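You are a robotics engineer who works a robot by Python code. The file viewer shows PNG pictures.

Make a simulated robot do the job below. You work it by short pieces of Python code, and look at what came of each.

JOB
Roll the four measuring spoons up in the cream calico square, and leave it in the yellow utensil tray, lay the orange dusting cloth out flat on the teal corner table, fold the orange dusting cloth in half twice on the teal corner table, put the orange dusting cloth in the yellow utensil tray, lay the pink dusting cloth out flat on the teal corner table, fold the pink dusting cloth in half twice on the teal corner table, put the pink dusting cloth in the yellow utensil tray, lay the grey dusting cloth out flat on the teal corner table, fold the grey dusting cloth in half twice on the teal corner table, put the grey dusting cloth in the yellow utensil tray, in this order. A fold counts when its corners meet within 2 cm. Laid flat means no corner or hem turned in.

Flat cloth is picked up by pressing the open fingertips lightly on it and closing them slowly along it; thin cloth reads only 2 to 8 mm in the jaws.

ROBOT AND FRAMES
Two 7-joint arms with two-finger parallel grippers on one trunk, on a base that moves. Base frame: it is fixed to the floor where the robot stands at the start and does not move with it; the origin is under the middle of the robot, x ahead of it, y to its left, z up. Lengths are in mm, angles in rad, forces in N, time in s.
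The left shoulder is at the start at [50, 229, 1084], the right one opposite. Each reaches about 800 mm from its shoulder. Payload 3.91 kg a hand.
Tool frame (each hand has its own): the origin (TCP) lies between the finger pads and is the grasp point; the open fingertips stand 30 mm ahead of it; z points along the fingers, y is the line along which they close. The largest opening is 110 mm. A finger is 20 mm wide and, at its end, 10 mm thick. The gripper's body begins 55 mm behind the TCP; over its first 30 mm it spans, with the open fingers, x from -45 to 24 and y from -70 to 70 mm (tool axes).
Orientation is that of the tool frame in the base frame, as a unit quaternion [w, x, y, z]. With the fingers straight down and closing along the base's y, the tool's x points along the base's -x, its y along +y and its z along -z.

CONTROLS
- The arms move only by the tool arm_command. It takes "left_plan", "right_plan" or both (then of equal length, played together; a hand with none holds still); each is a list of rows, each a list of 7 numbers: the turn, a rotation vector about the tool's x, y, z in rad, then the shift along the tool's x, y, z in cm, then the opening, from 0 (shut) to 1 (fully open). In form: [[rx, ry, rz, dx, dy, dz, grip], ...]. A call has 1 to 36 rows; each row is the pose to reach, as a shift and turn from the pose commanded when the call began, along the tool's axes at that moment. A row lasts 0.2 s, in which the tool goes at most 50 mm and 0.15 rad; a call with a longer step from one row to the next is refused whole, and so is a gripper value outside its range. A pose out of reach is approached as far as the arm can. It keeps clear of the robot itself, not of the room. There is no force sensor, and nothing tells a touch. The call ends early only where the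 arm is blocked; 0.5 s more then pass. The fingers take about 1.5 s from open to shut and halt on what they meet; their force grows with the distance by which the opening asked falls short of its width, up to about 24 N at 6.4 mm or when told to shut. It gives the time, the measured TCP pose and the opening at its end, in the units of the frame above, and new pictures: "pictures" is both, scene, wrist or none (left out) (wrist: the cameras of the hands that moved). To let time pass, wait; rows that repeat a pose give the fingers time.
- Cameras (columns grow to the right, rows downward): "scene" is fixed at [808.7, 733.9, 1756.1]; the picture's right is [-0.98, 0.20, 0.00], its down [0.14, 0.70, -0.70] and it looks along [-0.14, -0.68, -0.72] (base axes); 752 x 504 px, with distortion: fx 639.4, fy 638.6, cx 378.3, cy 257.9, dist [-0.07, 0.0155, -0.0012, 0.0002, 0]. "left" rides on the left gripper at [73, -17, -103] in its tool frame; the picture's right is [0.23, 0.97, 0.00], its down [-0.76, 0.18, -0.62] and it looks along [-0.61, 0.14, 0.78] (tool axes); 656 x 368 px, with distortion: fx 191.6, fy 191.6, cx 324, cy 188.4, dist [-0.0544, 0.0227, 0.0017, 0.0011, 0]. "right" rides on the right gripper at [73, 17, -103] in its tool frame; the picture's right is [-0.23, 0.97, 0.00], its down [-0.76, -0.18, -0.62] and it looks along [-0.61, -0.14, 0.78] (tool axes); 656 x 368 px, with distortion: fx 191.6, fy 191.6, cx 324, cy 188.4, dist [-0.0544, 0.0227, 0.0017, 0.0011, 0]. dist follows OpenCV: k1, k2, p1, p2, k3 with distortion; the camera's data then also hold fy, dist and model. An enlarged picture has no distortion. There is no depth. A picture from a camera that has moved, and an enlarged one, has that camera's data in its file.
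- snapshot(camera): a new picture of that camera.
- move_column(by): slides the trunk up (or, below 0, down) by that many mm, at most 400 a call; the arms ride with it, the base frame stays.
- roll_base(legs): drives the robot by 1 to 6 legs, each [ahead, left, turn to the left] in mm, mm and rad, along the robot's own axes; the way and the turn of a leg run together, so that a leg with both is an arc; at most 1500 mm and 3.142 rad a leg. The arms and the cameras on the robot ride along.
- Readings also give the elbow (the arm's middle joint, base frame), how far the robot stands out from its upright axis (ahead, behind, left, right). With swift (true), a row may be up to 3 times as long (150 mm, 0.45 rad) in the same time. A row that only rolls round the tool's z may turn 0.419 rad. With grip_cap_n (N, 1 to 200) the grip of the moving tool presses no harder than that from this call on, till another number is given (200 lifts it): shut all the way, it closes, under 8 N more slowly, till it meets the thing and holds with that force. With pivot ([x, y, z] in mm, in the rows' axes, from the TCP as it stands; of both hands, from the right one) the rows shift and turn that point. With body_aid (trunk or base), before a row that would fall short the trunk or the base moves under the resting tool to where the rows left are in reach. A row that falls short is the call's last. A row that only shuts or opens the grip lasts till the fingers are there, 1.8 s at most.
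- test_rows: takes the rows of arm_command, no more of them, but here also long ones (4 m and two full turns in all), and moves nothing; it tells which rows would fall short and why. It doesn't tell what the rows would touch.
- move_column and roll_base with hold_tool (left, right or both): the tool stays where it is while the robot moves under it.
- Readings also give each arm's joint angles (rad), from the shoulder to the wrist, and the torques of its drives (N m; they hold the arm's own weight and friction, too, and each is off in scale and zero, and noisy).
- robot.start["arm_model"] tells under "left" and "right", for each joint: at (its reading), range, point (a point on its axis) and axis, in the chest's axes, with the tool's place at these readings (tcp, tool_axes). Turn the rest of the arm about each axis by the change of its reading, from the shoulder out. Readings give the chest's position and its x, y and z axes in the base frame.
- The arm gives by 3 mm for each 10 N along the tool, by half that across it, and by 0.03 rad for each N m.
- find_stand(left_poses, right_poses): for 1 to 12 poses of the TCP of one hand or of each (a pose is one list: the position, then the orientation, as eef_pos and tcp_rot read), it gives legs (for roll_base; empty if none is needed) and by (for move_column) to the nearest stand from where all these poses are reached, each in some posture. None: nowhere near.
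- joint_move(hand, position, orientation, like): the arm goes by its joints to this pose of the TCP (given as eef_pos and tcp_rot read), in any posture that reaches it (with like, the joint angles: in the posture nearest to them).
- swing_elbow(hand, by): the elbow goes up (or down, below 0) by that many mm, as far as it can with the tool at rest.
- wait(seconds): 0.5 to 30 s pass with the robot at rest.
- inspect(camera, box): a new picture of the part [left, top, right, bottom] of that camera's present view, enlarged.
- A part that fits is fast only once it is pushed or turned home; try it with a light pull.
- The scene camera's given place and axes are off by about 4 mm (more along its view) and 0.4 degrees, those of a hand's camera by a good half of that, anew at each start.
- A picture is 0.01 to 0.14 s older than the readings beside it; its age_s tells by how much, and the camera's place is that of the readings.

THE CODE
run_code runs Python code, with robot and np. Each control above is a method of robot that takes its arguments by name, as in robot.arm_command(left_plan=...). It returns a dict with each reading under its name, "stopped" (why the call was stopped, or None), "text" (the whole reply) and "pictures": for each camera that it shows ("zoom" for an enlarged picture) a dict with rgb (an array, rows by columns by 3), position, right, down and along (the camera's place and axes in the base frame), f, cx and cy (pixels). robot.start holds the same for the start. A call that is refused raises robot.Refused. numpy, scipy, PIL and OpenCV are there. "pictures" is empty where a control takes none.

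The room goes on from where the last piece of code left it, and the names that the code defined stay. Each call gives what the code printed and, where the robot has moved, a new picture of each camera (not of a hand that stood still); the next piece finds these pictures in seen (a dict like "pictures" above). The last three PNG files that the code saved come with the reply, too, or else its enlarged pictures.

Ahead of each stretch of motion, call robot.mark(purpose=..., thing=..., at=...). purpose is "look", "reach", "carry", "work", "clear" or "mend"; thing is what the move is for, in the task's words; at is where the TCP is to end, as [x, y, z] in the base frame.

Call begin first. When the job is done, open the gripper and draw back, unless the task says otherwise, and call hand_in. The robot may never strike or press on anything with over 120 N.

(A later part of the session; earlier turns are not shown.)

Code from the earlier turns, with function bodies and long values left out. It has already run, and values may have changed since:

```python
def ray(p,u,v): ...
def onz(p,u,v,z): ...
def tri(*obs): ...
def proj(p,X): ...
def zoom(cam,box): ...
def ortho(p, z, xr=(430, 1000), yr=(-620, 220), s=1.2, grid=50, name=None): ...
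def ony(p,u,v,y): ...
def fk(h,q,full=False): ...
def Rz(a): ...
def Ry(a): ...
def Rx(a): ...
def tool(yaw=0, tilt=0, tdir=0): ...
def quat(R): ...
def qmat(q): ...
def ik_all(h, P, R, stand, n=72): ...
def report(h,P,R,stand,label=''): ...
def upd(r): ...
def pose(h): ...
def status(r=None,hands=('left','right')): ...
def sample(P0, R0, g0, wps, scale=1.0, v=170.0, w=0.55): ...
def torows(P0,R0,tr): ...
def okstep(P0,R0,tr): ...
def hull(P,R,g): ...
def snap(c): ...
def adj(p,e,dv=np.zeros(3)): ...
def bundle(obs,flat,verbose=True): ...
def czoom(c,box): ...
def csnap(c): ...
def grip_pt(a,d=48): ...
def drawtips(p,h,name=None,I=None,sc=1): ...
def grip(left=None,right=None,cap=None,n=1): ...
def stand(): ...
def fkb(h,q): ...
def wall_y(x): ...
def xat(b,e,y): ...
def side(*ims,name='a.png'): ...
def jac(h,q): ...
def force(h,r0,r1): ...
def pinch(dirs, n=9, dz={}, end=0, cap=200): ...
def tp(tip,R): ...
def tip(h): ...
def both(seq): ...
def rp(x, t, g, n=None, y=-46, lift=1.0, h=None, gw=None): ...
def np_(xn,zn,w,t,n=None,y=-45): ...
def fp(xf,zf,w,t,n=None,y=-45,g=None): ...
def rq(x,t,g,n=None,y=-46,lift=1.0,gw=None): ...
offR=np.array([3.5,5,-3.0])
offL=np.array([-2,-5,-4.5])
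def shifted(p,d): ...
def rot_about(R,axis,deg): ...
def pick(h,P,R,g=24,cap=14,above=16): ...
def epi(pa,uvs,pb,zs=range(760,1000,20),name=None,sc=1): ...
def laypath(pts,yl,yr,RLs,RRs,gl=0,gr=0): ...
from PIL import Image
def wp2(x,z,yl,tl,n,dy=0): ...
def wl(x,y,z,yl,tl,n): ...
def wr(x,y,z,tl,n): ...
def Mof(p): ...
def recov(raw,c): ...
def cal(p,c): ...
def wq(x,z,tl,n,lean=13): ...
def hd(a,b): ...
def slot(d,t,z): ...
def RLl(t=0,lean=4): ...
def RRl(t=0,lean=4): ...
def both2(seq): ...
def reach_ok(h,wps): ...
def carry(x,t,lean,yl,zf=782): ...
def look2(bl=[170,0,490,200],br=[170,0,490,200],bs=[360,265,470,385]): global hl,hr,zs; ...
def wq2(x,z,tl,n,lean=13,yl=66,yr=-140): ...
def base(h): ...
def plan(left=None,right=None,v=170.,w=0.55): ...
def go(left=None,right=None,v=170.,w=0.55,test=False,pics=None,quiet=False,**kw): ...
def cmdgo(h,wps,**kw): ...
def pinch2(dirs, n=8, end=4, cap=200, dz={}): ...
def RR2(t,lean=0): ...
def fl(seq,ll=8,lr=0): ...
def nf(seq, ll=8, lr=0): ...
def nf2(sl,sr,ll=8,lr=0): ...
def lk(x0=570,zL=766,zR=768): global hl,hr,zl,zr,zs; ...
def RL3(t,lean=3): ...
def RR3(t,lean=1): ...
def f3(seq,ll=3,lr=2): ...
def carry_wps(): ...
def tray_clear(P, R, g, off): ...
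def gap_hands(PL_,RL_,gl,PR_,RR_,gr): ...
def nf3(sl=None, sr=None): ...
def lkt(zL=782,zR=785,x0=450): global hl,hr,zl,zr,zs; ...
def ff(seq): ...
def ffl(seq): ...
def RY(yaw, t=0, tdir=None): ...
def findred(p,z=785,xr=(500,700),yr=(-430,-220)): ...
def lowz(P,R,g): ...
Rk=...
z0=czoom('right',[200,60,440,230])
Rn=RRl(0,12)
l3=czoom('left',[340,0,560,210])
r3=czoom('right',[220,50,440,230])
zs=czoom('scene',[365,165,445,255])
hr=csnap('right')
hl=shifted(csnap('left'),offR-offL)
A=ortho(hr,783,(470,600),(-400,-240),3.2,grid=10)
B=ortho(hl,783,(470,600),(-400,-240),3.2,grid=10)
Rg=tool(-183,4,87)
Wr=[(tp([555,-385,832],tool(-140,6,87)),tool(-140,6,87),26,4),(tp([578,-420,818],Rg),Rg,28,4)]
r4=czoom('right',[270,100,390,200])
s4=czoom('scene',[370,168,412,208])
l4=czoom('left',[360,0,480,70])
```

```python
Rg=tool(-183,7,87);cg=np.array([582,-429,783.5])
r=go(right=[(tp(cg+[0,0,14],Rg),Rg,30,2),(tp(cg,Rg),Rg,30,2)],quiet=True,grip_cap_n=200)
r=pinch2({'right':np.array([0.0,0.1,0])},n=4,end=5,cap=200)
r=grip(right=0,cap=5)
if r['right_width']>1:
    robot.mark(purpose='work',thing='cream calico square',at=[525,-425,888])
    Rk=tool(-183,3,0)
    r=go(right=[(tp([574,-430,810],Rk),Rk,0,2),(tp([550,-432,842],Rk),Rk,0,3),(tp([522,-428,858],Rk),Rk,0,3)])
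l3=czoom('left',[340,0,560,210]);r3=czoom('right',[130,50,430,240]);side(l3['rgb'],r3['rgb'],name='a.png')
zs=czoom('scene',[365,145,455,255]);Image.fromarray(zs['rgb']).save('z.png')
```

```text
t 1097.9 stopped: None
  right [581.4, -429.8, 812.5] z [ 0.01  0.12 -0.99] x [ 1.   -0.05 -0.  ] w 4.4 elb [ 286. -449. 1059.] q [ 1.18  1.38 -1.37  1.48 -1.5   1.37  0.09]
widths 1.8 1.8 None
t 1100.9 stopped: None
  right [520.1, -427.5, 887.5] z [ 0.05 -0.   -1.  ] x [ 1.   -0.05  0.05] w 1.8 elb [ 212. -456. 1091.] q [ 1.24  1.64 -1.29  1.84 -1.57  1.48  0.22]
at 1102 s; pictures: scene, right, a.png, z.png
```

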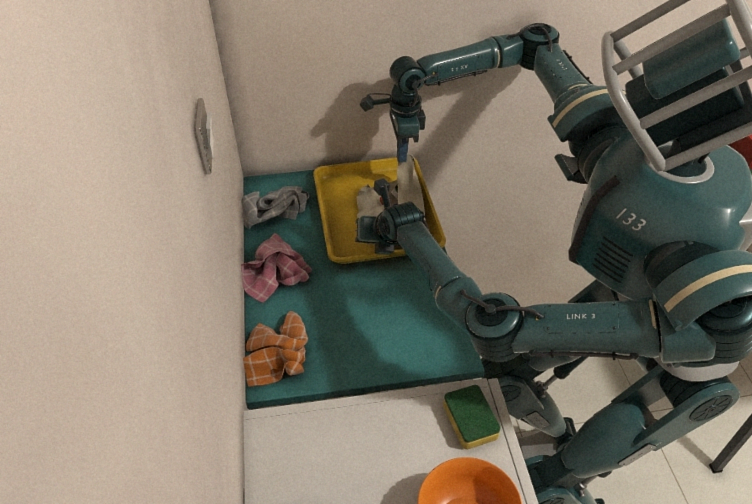

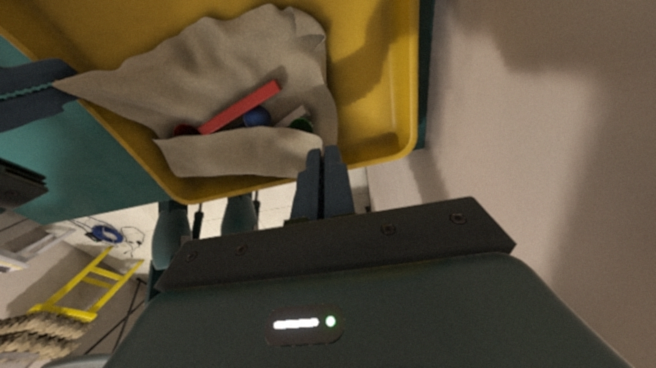

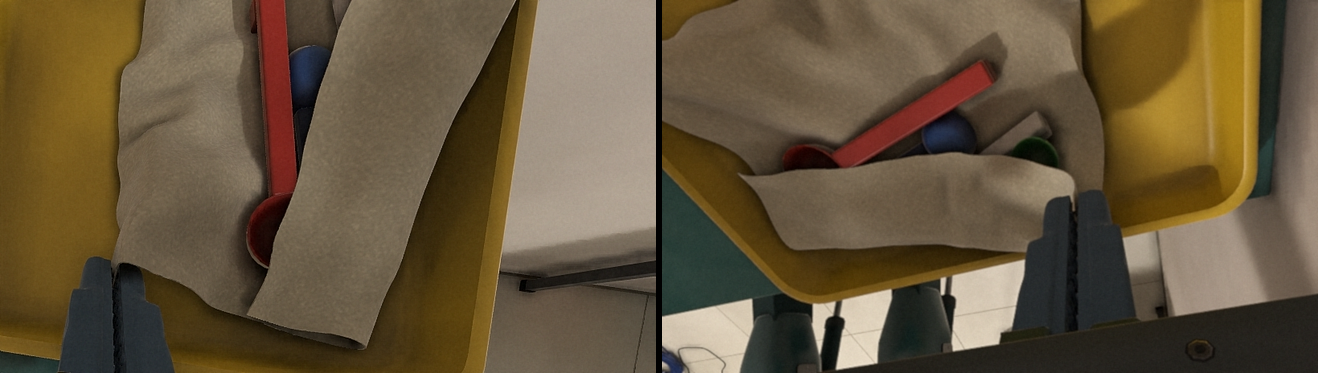

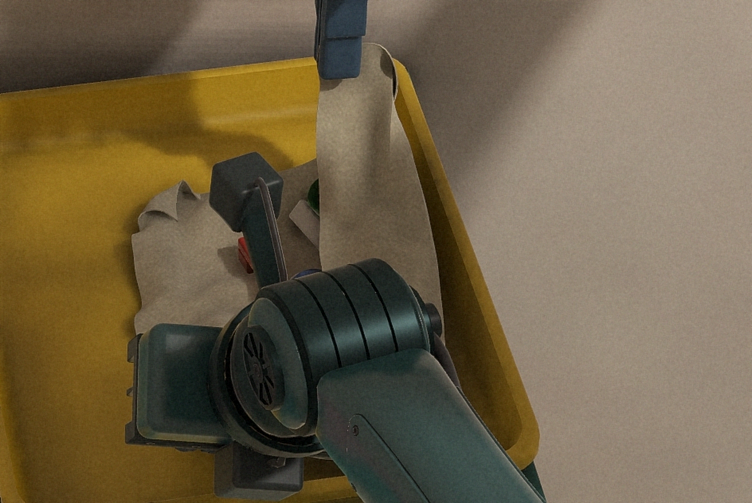

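```python
robot.mark(purpose='work',thing='cream calico square',at=[590,-436,822])
r=go(right=[(tp([555,-432,855],Rk),Rk,0,3),(tp([580,-436,838],Rk),Rk,0,3),(tp([592,-438,812],Rk),Rk,0,3)])
l3=czoom('left',[340,0,560,210]);r3=czoom('right',[130,50,430,240]);side(l3['rgb'],r3['rgb'],name='a.png')
```

```text
t 1104.3 stopped: None
  right [589.6, -437.1, 841.9] z [ 0.05  0.   -1.  ] x [ 1.   -0.05  0.05] w 1.8 elb [ 281. -451. 1063.] q [ 1.18  1.4  -1.29  1.56 -1.64  1.42  0.16]
at 1105 s; pictures: scene, right, a.png
```

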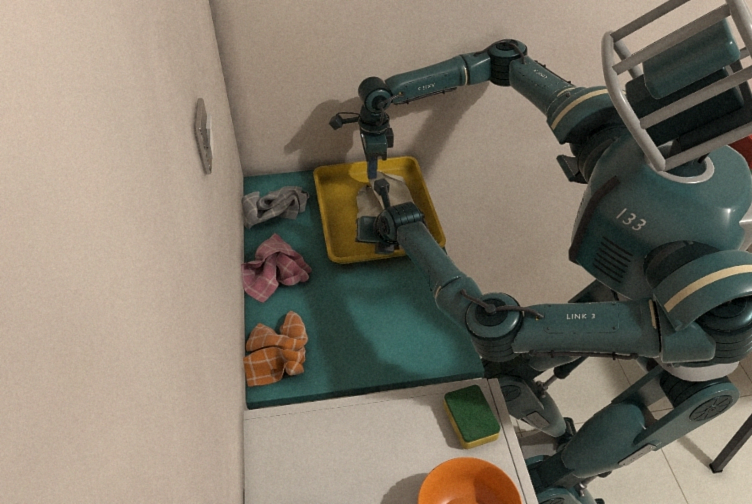

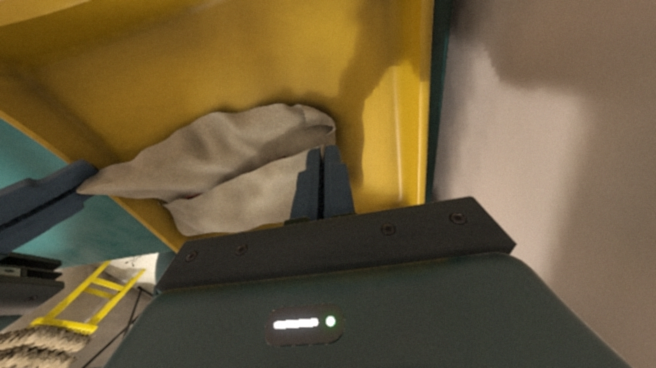

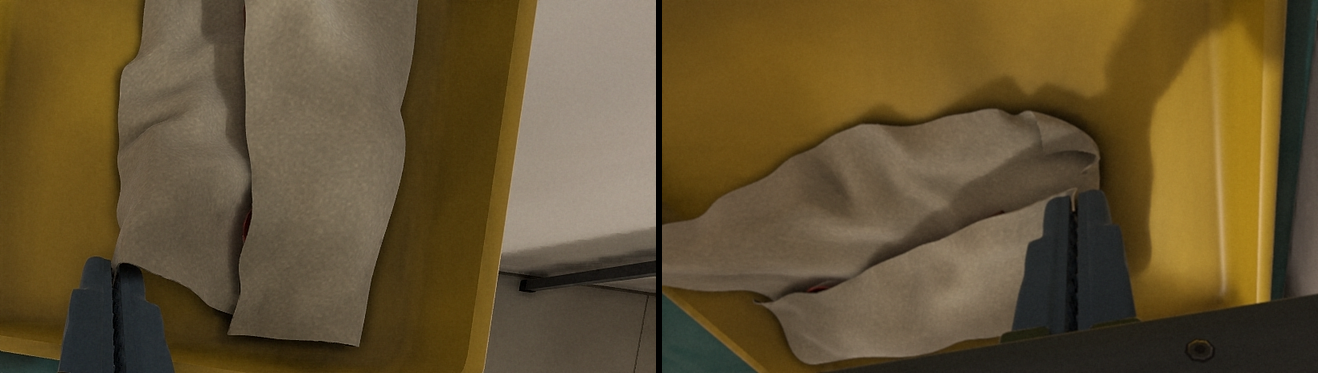

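```python
robot.mark(purpose='work',thing='cream calico square',at=[595,-434,808])
Rk0=tool(-183)
r=go(right=[(tp([605,-436,798],Rk),Rk,0,3),(tp([602,-433,783],Rk0),Rk0,0,2),(tp([594,-431,778],Rk0),Rk0,0,2),(tp([594,-432,778.5],Rk0),Rk0,18,3),(tp([598,-430,800],Rk0),Rk0,22,2),(tp([618,-420,815],Rk0),Rk0,28,3)],grip_cap_n=200)
l3=czoom('left',[340,0,560,210]);r3=czoom('right',[130,50,430,240]);side(l3['rgb'],r3['rgb'],name='a.png')
r4=czoom('right',[260,100,380,200]);s4=czoom('scene',[350,172,392,212]);side(r4['rgb'],s4['rgb'],name='b.png')
side(ortho(shifted(s4,offR),778,(550,670),(-470,-330),4,grid=10),ortho(csnap('right'),778,(550,670),(-470,-330),4,grid=10),name='z.png')
```

```text
t 1108.5 stopped: None
  right [617.3, -419.4, 844.4] z [ 0. -0. -1.] x [ 1.   -0.05  0.  ] w 28.3 elb [ 318. -441. 1057.] q [ 1.26  1.27 -1.33  1.46 -1.66  1.5   0.19]
at 1109 s; pictures: scene, right, a.png, b.png, z.png
```

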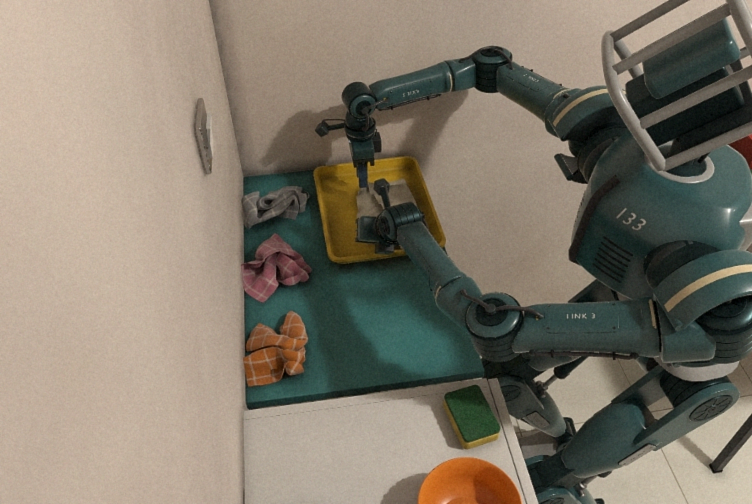

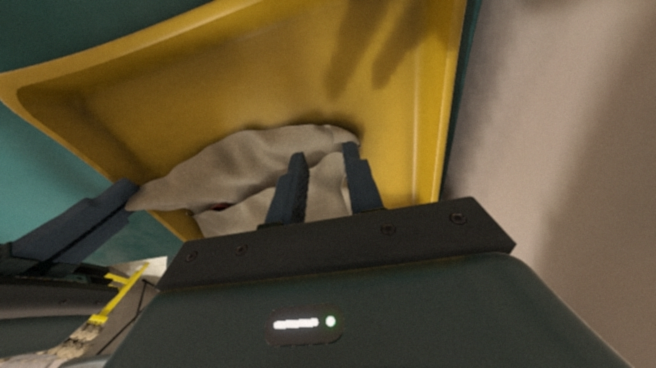

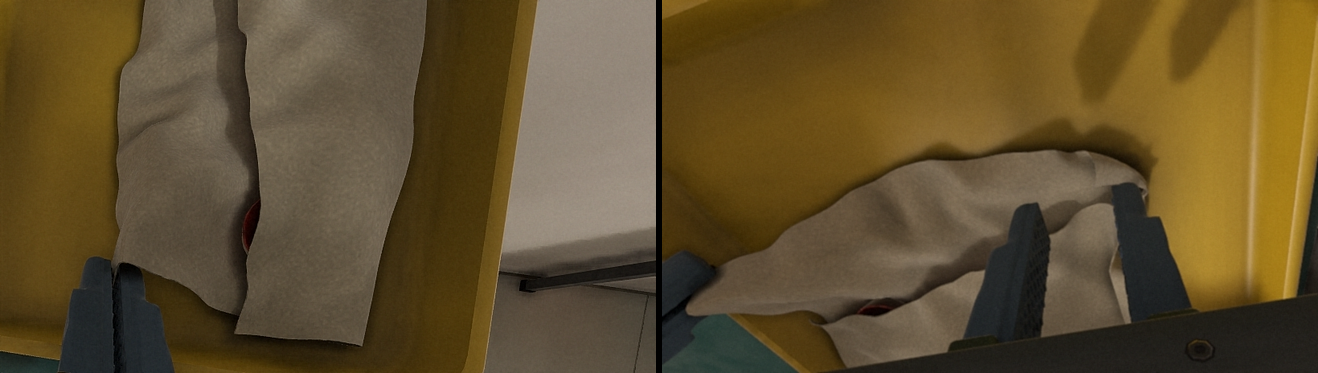

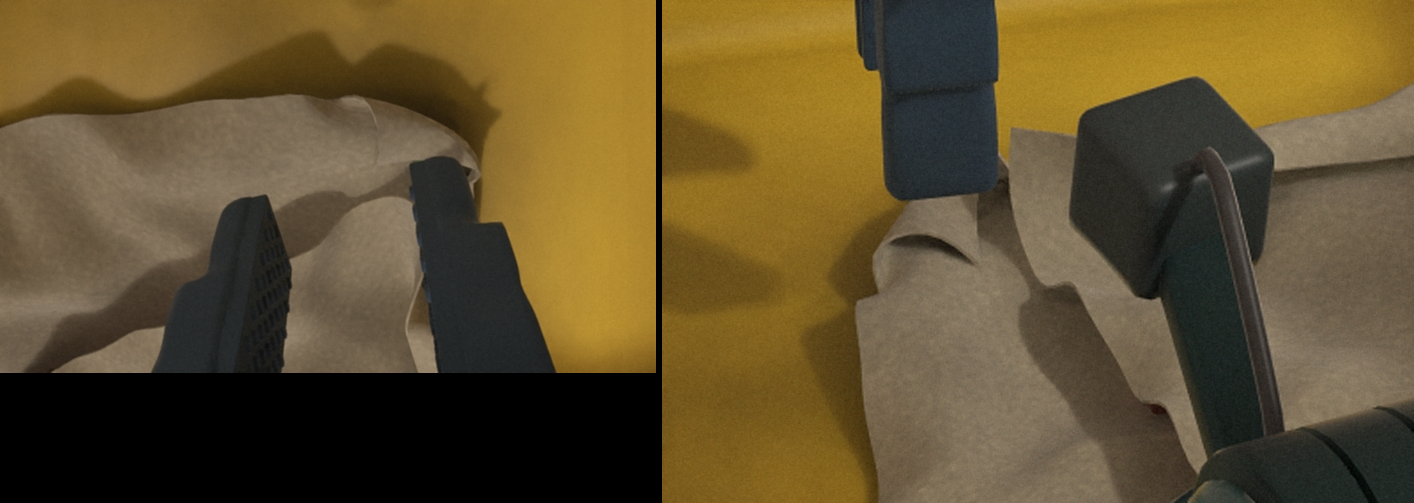

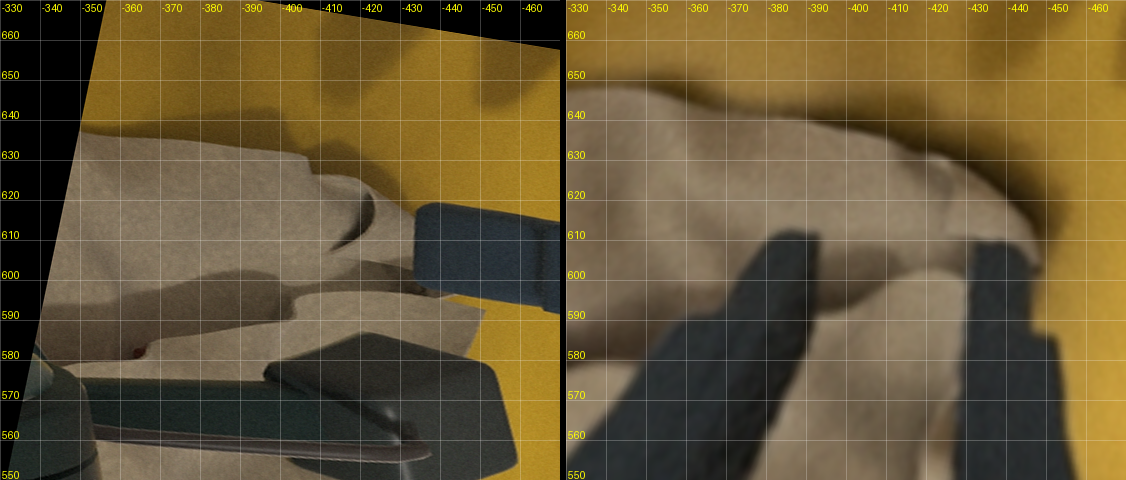

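```python
robot.mark(purpose='reach',thing='cream calico square',at=[637,-399,803])
W=ff([((646,-400,800),-8,0,24,7),((646,-398,780),-8,0,24,2),((645,-398,772),-8,0,24,2)])
print([gap_hands(*pose('left'),2,w[0],w[1],26)[0] for w in W['right']],lowz(W['right'][-1][0],W['right'][-1][1],24))
if go(**W,test=True): r=go(**W)
r4=czoom('right',[260,100,390,210]);s4=czoom('scene',[340,172,392,218]);side(r4['rgb'],s4['rgb'],name='a.png')
```

```text
[70.9, 72.3, 74.7] 770.6075126254046
right rows 26 min tip z 771 body z 848 max x 732 y -500..-304
every row is in reach
t 1113.8 stopped: None
  right [636.7, -396.2, 803.0] z [-0.14  0.01 -0.99] x [ 0.06  1.   -0.  ] w 24.6 elb [ 367. -418. 1038.] q [ 1.25  1.09 -1.4   1.28 -1.65  1.56 -1.38]
at 1114 s; pictures: scene, right, a.png
```

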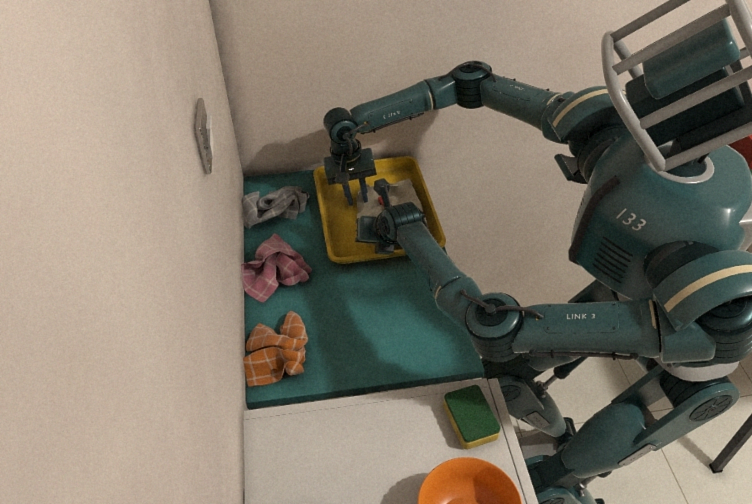

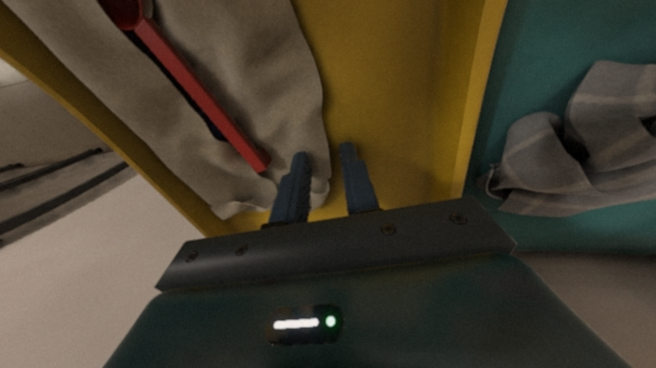

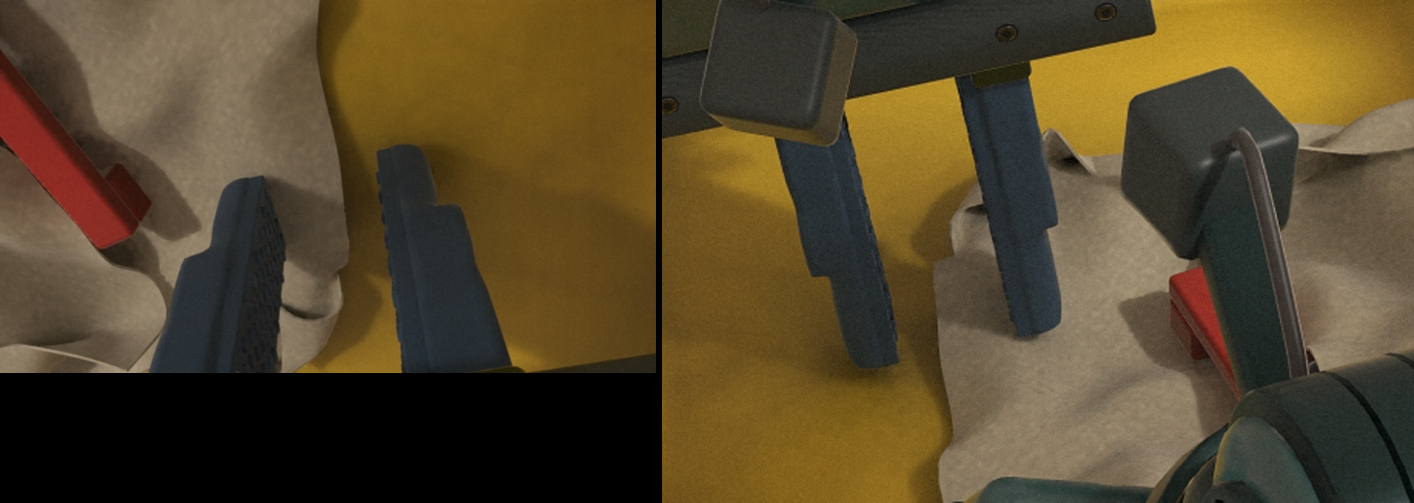

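```python
print(status())
ps=csnap('scene'); pr=csnap('right'); pl=csnap('left')
from PIL import Image
Image.fromarray(pr['rgb']).resize((1312,736),Image.LANCZOS).save('r.png')
Image.fromarray(pl['rgb']).resize((1312,736),Image.LANCZOS).save('l.png')
print(proj(ps,np.array([560,-330,780.])))
```

```text
t 1113.8 stopped: None
  left [622.2, -221.0, 827.3] z [ 0.15 -0.63 -0.76] x [-0.19 -0.78  0.6 ] w 1.8 elb [514. 187. 995.] q [ 1.25 -0.31 -1.54  1.01 -1.92  0.82 -0.33]
  right [636.7, -396.2, 803.0] z [-0.14  0.01 -0.99] x [ 0.06  1.   -0.  ] w 24.6 elb [ 367. -418. 1038.] q [ 1.25  1.09 -1.4   1.28 -1.65  1.56 -1.38]
None
[[391.90259522 214.84645848]]
at 1118 s; pictures: r.png, l.png
```

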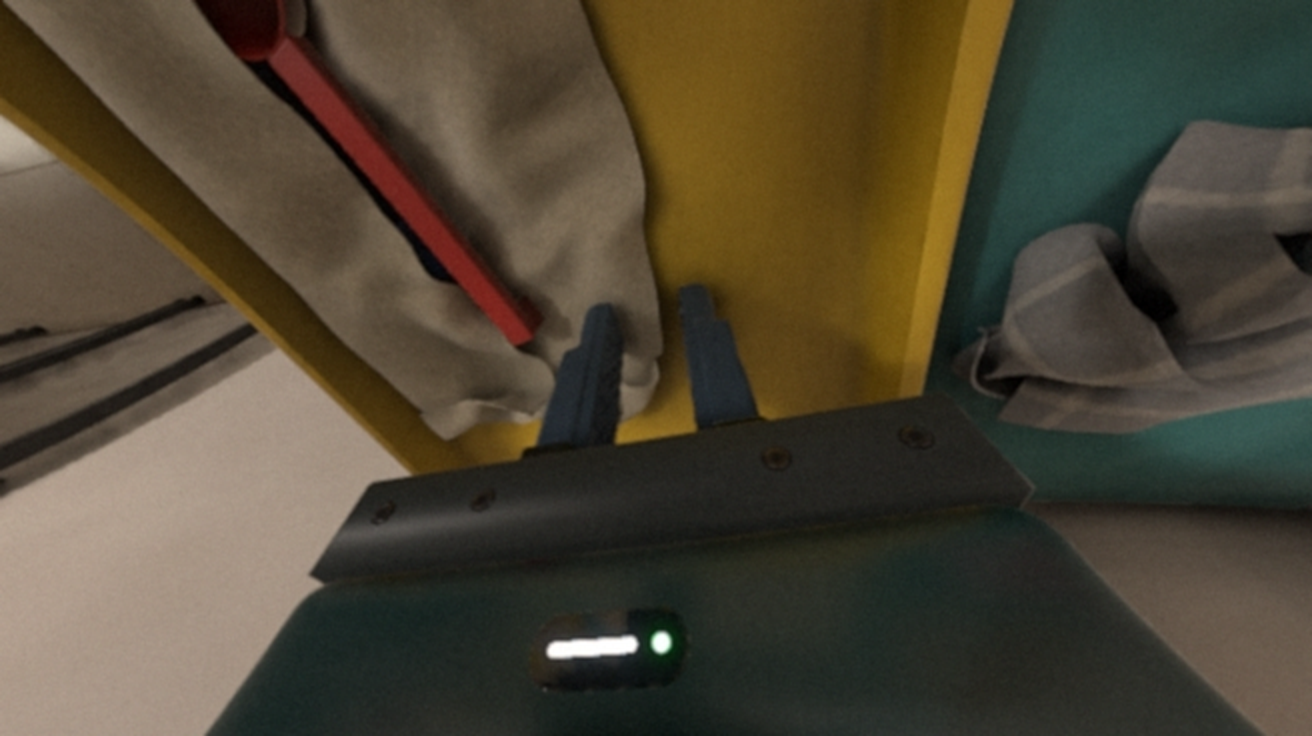

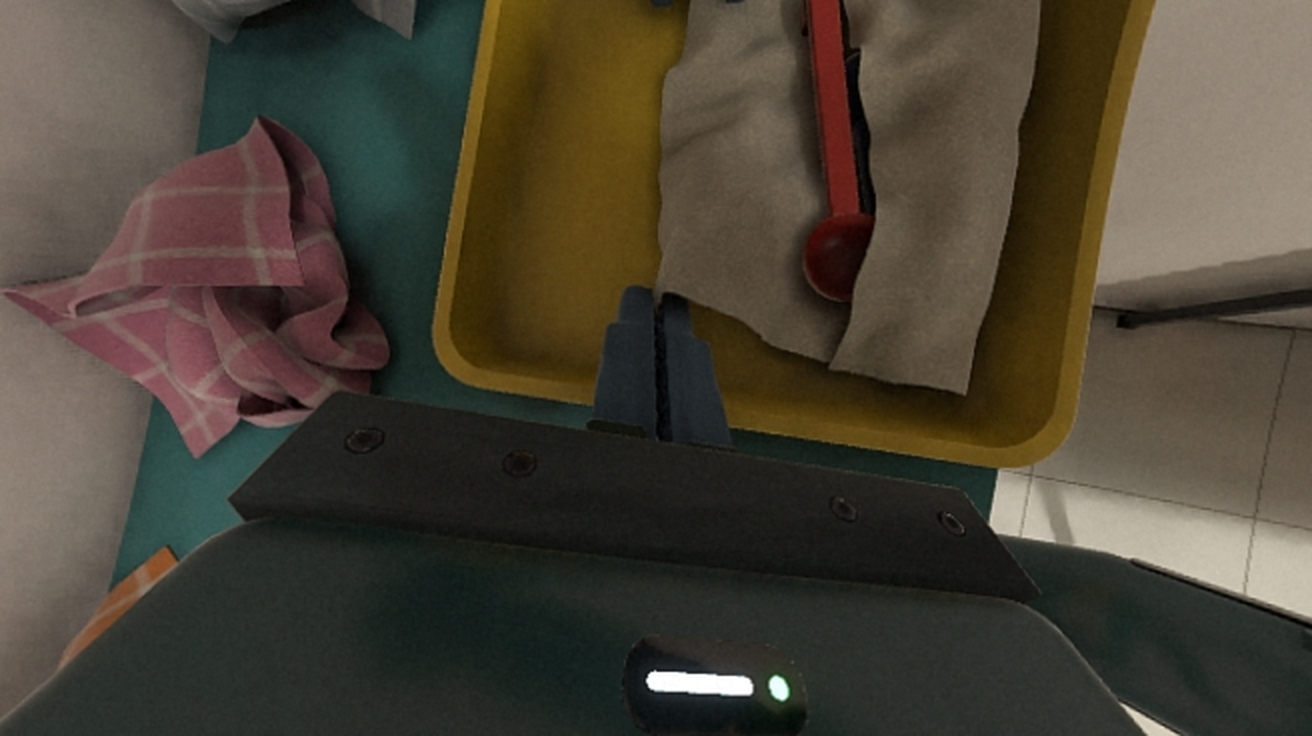

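```python
z=czoom('scene',[340,170,460,260])
Image.fromarray(z['rgb']).save('z.png')
Image.fromarray(ps['rgb']).resize((1504,1008),Image.LANCZOS).save('s.png')
print(z['rgb'].shape)
```

```text
(503, 752, 3)
at 1121 s; pictures: z.png, s.png
```

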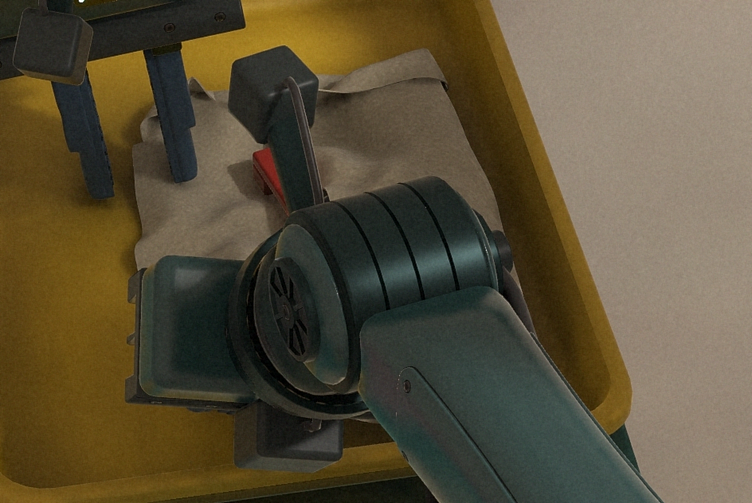

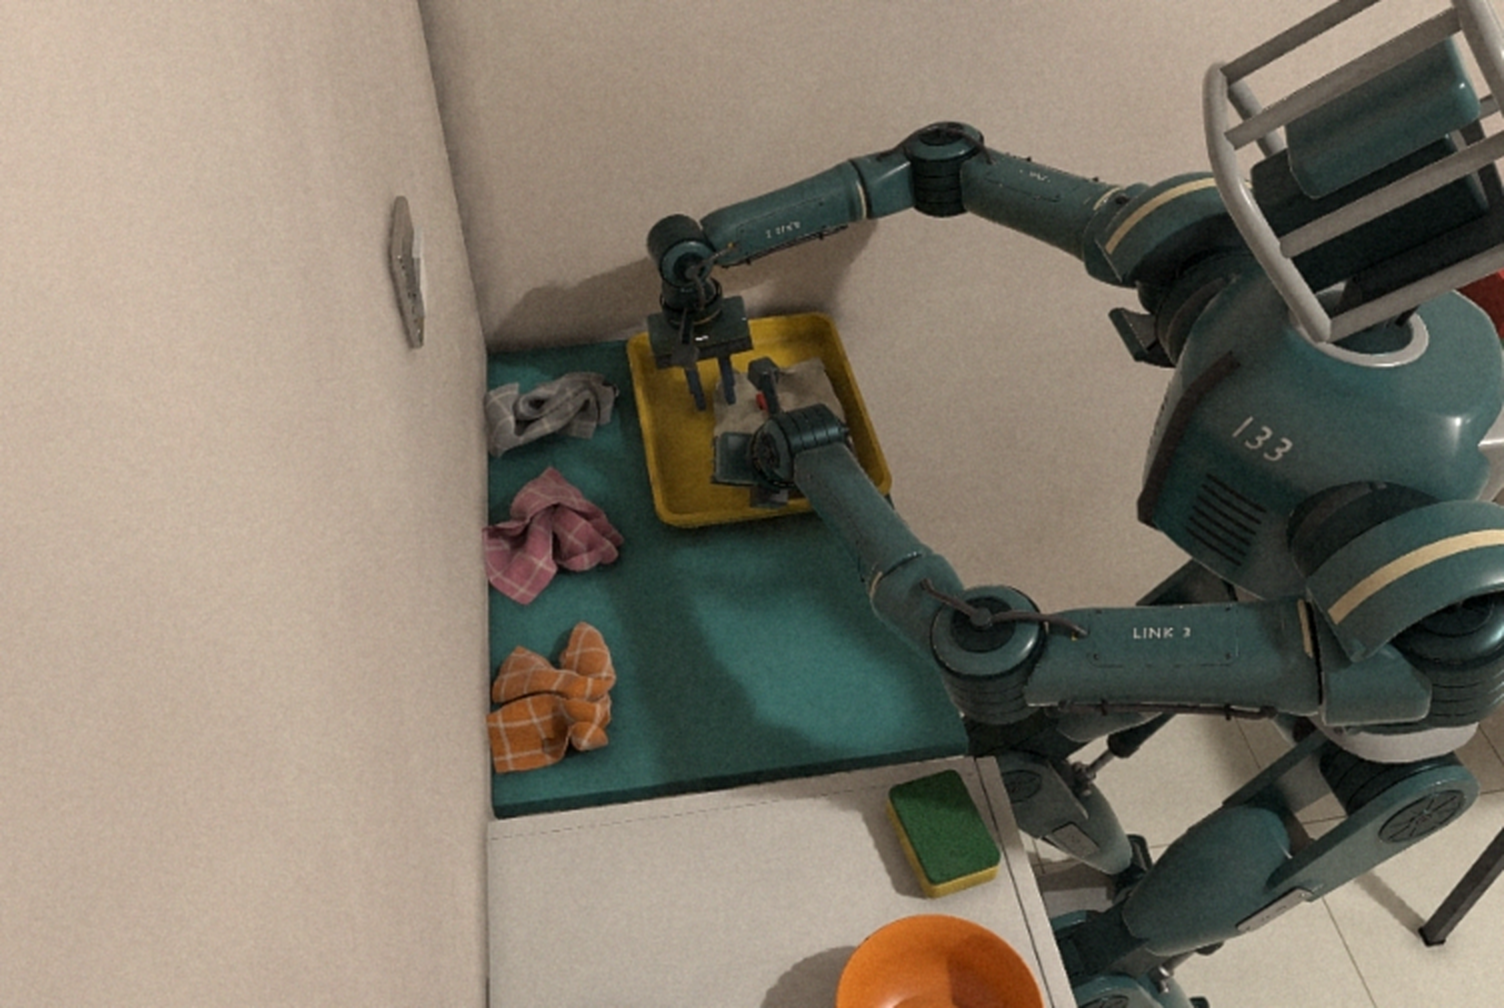

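```python
a=ortho(shifted(pl,offR-offL),785,(460,680),(-460,-190),3,grid=10)
b=ortho(pr,785,(460,680),(-460,-190),3,grid=10)
side(a,b,name='a.png')
zl=czoom('left',[300,0,560,220]);zr=czoom('right',[60,0,360,240])
Image.fromarray(zl['rgb']).save('l.png');Image.fromarray(zr['rgb']).save('r.png')
print(zl['rgb'].shape,zr['rgb'].shape)
```

```text
(373, 656, 3) (373, 656, 3)
at 1124 s; pictures: a.png, l.png, r.png
```

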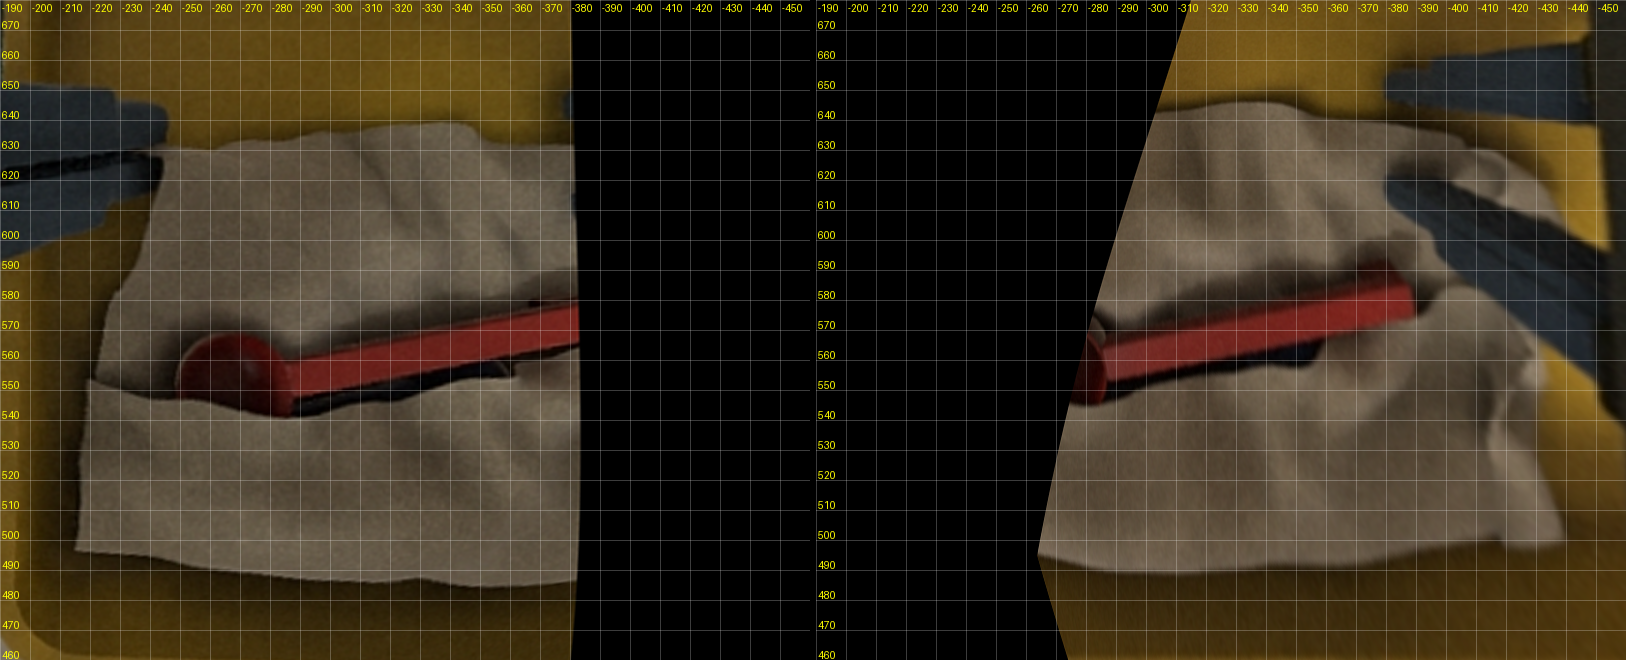

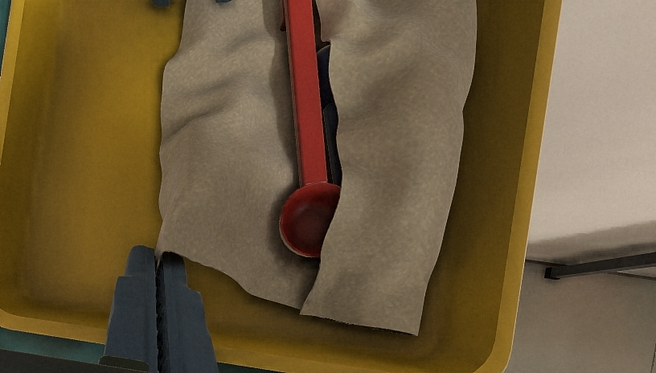

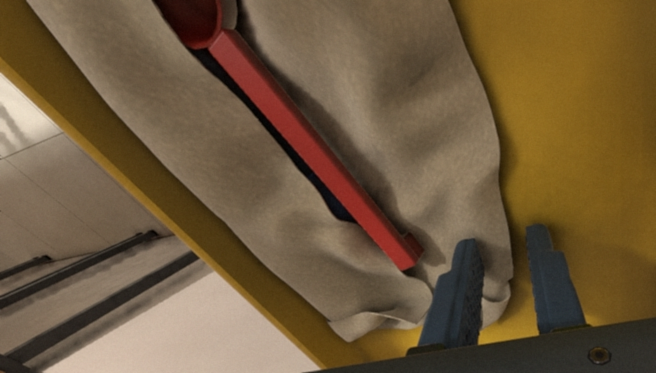

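```python
robot.mark(purpose='reach',thing='cream calico square (free edge)',at=[628,-396,802])
W=ff([(np.array([640,-398,771.]),-8,0,19,2),(np.array([634,-398,771.]),-8,0,12,3)])
for P,R,g,n in W['right']: print(P,lowz(P,R,g))
r=go(**W,grip_cap_n=200)
zr=czoom('right',[250,110,400,230]);Image.fromarray(zr['rgb']).save('r.png')
zs=czoom('scene',[340,175,385,220]);Image.fromarray(zs['rgb']).save('z.png')
```

```text
[ 634.77645548 -397.69648849  802.03018633] 769.6075126254046
[ 632.2366455  -397.89602034  801.54308054] 769.6075126254046
t 1130.4 stopped: None
  right [632.0, -397.6, 801.5] z [-0.14  0.01 -0.99] x [0.06 1.   0.  ] w 10.6 elb [ 363. -420. 1038.] q [ 1.24  1.11 -1.4   1.29 -1.65  1.55 -1.37]
at 1131 s; pictures: scene, right, r.png, z.png
```

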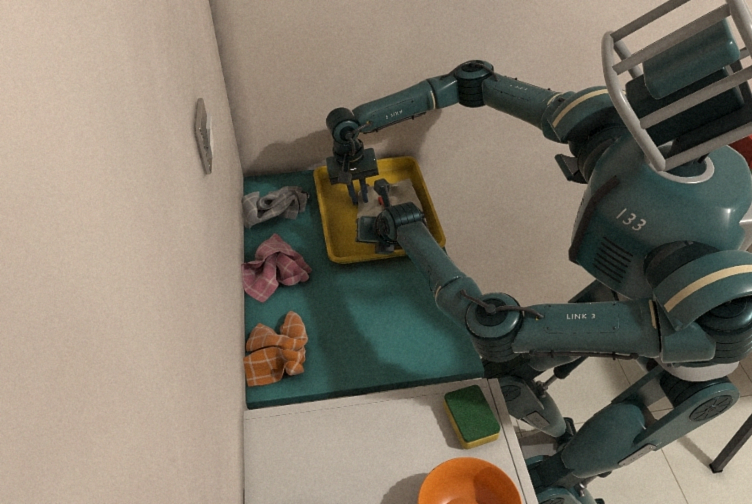

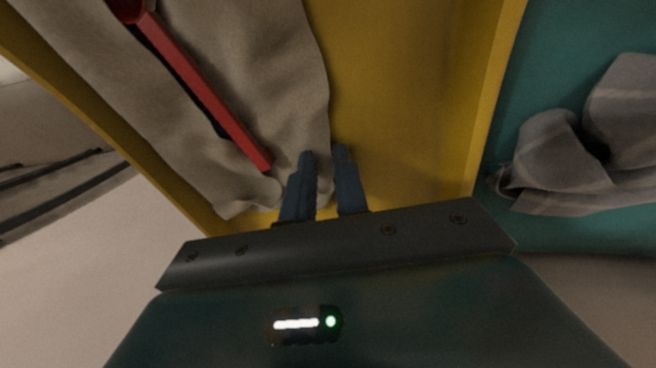

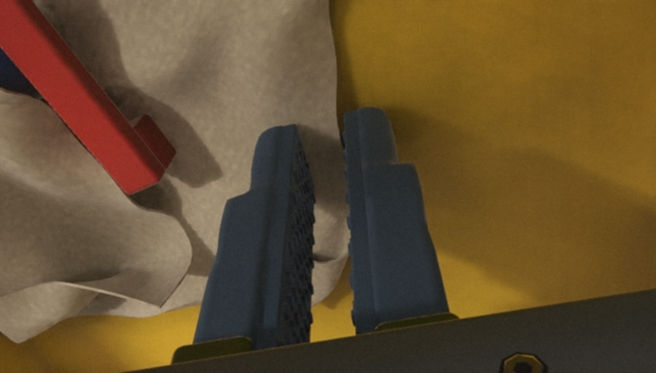

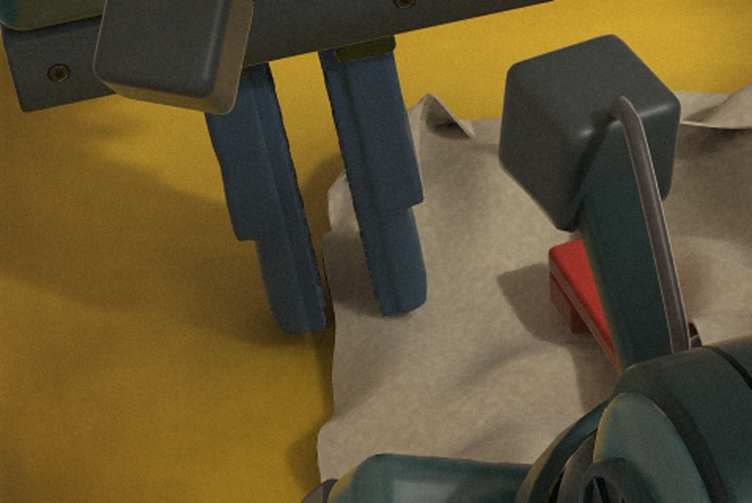

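```python
W=ff([(np.array([627,-398,771.3]),-8,0,4.5,4)])
r=go(**W,grip_cap_n=200,quiet=True)
W=ff([(np.array([624.5,-398,773.]),-8,0,0,3),(np.array([624,-398,776.]),-8,0,0,3)])
r=go(**W,grip_cap_n=5)
zr=czoom('right',[250,110,400,230]);Image.fromarray(zr['rgb']).save('r.png')
zs=czoom('scene',[340,175,385,220]);Image.fromarray(zs['rgb']).save('z.png')
```

```text
t 1142.5 stopped: None
  right [627.5, -397.1, 805.1] z [-0.14  0.01 -0.99] x [ 0.06  1.   -0.  ] w 1.8 elb [ 358. -423. 1040.] q [ 1.24  1.13 -1.39  1.32 -1.65  1.56 -1.36]
at 1143 s; pictures: scene, right, r.png, z.png
```

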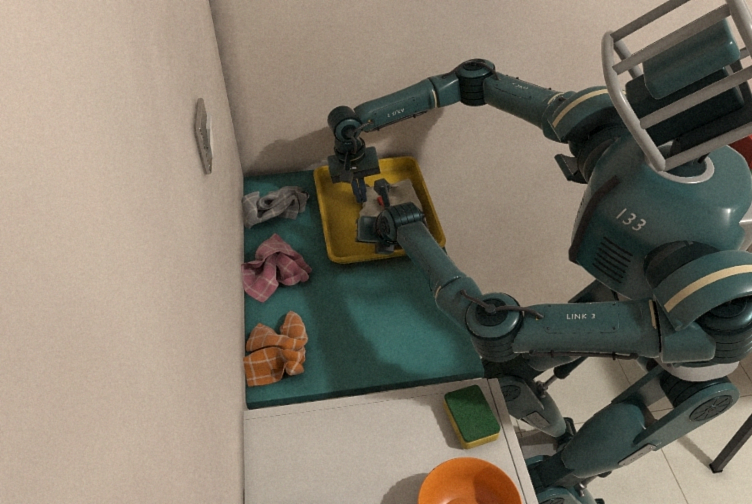

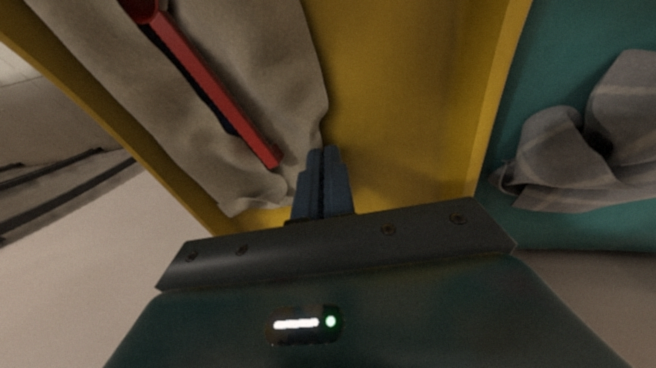

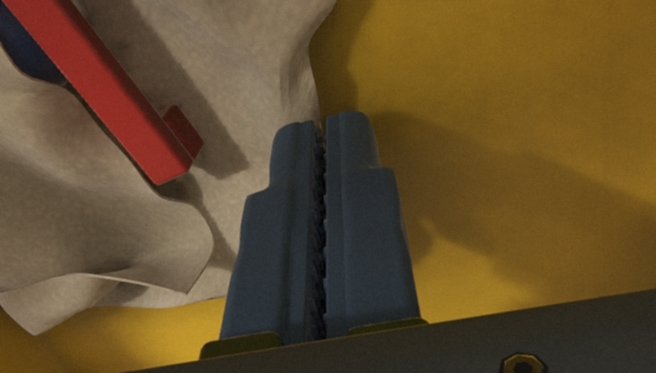

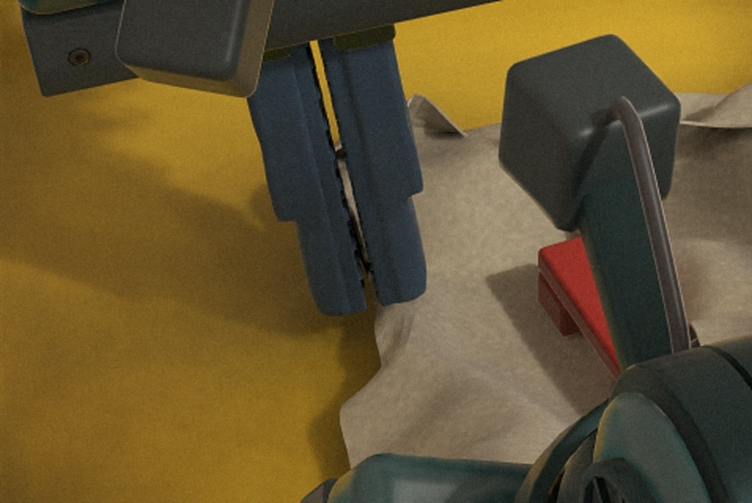

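```python
def both(seq):
    # (left tip [right frame], tiltL, leanL, right tip, tiltR, leanR, rows)
    L=[];Rr=[]
    for pl_,tl,ll,pr_,tr_,lr,n in seq:
        A=RLl(tl,ll);B=RRl(tr_,lr)
        L.append((tp(np.array(pl_,float)-(offR-offL),A),A,0,n));Rr.append((tp(np.array(pr_,float),B),B,0,n))
    return dict(left=L,right=Rr)
print(tip('left')+(offR-offL),tip('right'))
S1=[((622,-229,822),12,38,(612,-399,800),-4,2,4),((600,-229,842),10,38,(592,-401,820),0,4,4),((580,-229,850),10,38,(577,-401,828),4,5,4)]
W=both(S1)
for a,b in zip(W['left'],W['right']): print(gap_hands(a[0]+(offR-offL),a[1],0,b[0],b[1],0))
print(go(**W,test=True))
S2=[((555,-229,852),16,40,(555,-401,830),14,6,4),((525,-229,840),24,40,(530,-401,822),24,8,4),((500,-229,812),30,40,(510,-401,803),32,10,4)]
W2=both(S1+S2)
for a,b in zip(W2['left'],W2['right']): print(gap_hands(a[0]+(offR-offL),a[1],0,b[0],b[1],0))
print(go(**W2,test=True))
```

```text
[ 632.25090659 -229.81200969  805.87844812] [ 623.31286075 -396.9329321   775.39410912]
(81.7, array([ 628., -230.,  980.]), array([ 624., -310.,  963.]))
(88.3, array([ 590., -229.,  996.]), array([ 592., -317.,  986.]))
(90.6, array([ 570., -229., 1004.]), array([ 565., -319.,  995.]))
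left rows 12 min tip z 799 body z 829 max x 690 y -248..-100
right rows 12 min tip z 779 body z 855 max x 713 y -463..-306
every row is in reach
True
(81.7, array([ 628., -230.,  980.]), array([ 624., -310.,  963.]))
(88.3, array([ 590., -229.,  996.]), array([ 592., -317.,  986.]))
(90.6, array([ 570., -229., 1004.]), array([ 565., -319.,  995.]))
(99.1, array([ 508., -222.,  998.]), array([ 514., -321.,  993.]))
(104.1, array([ 459., -221.,  978.]), array([ 468., -323.,  959.]))
(107.6, array([ 458., -222.,  964.]), array([ 465., -329.,  955.]))
left rows 24 min tip z 799 body z 807 max x 690 y -248..-96
right rows 24 min tip z 779 body z 830 max x 713 y -472..-306
every row is in reach
True
at 1147 s; pictures: scene
```

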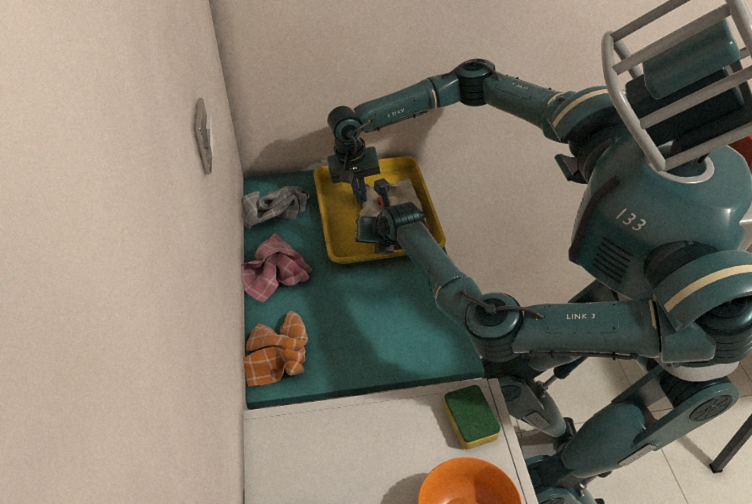

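```python
robot.mark(purpose='work',thing='roll the measuring spoons up in the cream calico square',at=[575,-402,858])
r=go(**both(S1),grip_cap_n=5)
def lk3():
    global pl,pr,zs,zl,zr
    pl=csnap('left');pr=csnap('right')
    zl=czoom('left',[240,0,500,220]);zr=czoom('right',[120,20,400,260]);side(zl['rgb'],zr['rgb'],name='b.png')
    zs=czoom('scene',[350,165,450,250]);Image.fromarray(zs['rgb']).save('z.png')
lk3()
```

```text
t 1149.7 stopped: None
  left [569.9, -219.9, 871.5] z [ 0.1  -0.62 -0.78] x [-0.15 -0.78  0.61] w 1.8 elb [ 524.  197. 1015.] q [ 1.32 -0.27 -1.52  1.24 -1.94  0.93 -0.11]
  right [574.2, -402.4, 857.3] z [ 0.07  0.09 -0.99] x [0.05 0.99 0.09] w 1.8 elb [ 264. -454. 1072.] q [ 1.23  1.46 -1.32  1.69 -1.55  1.4  -1.34]
at 1151 s; pictures: scene, right, left, b.png, z.png
```

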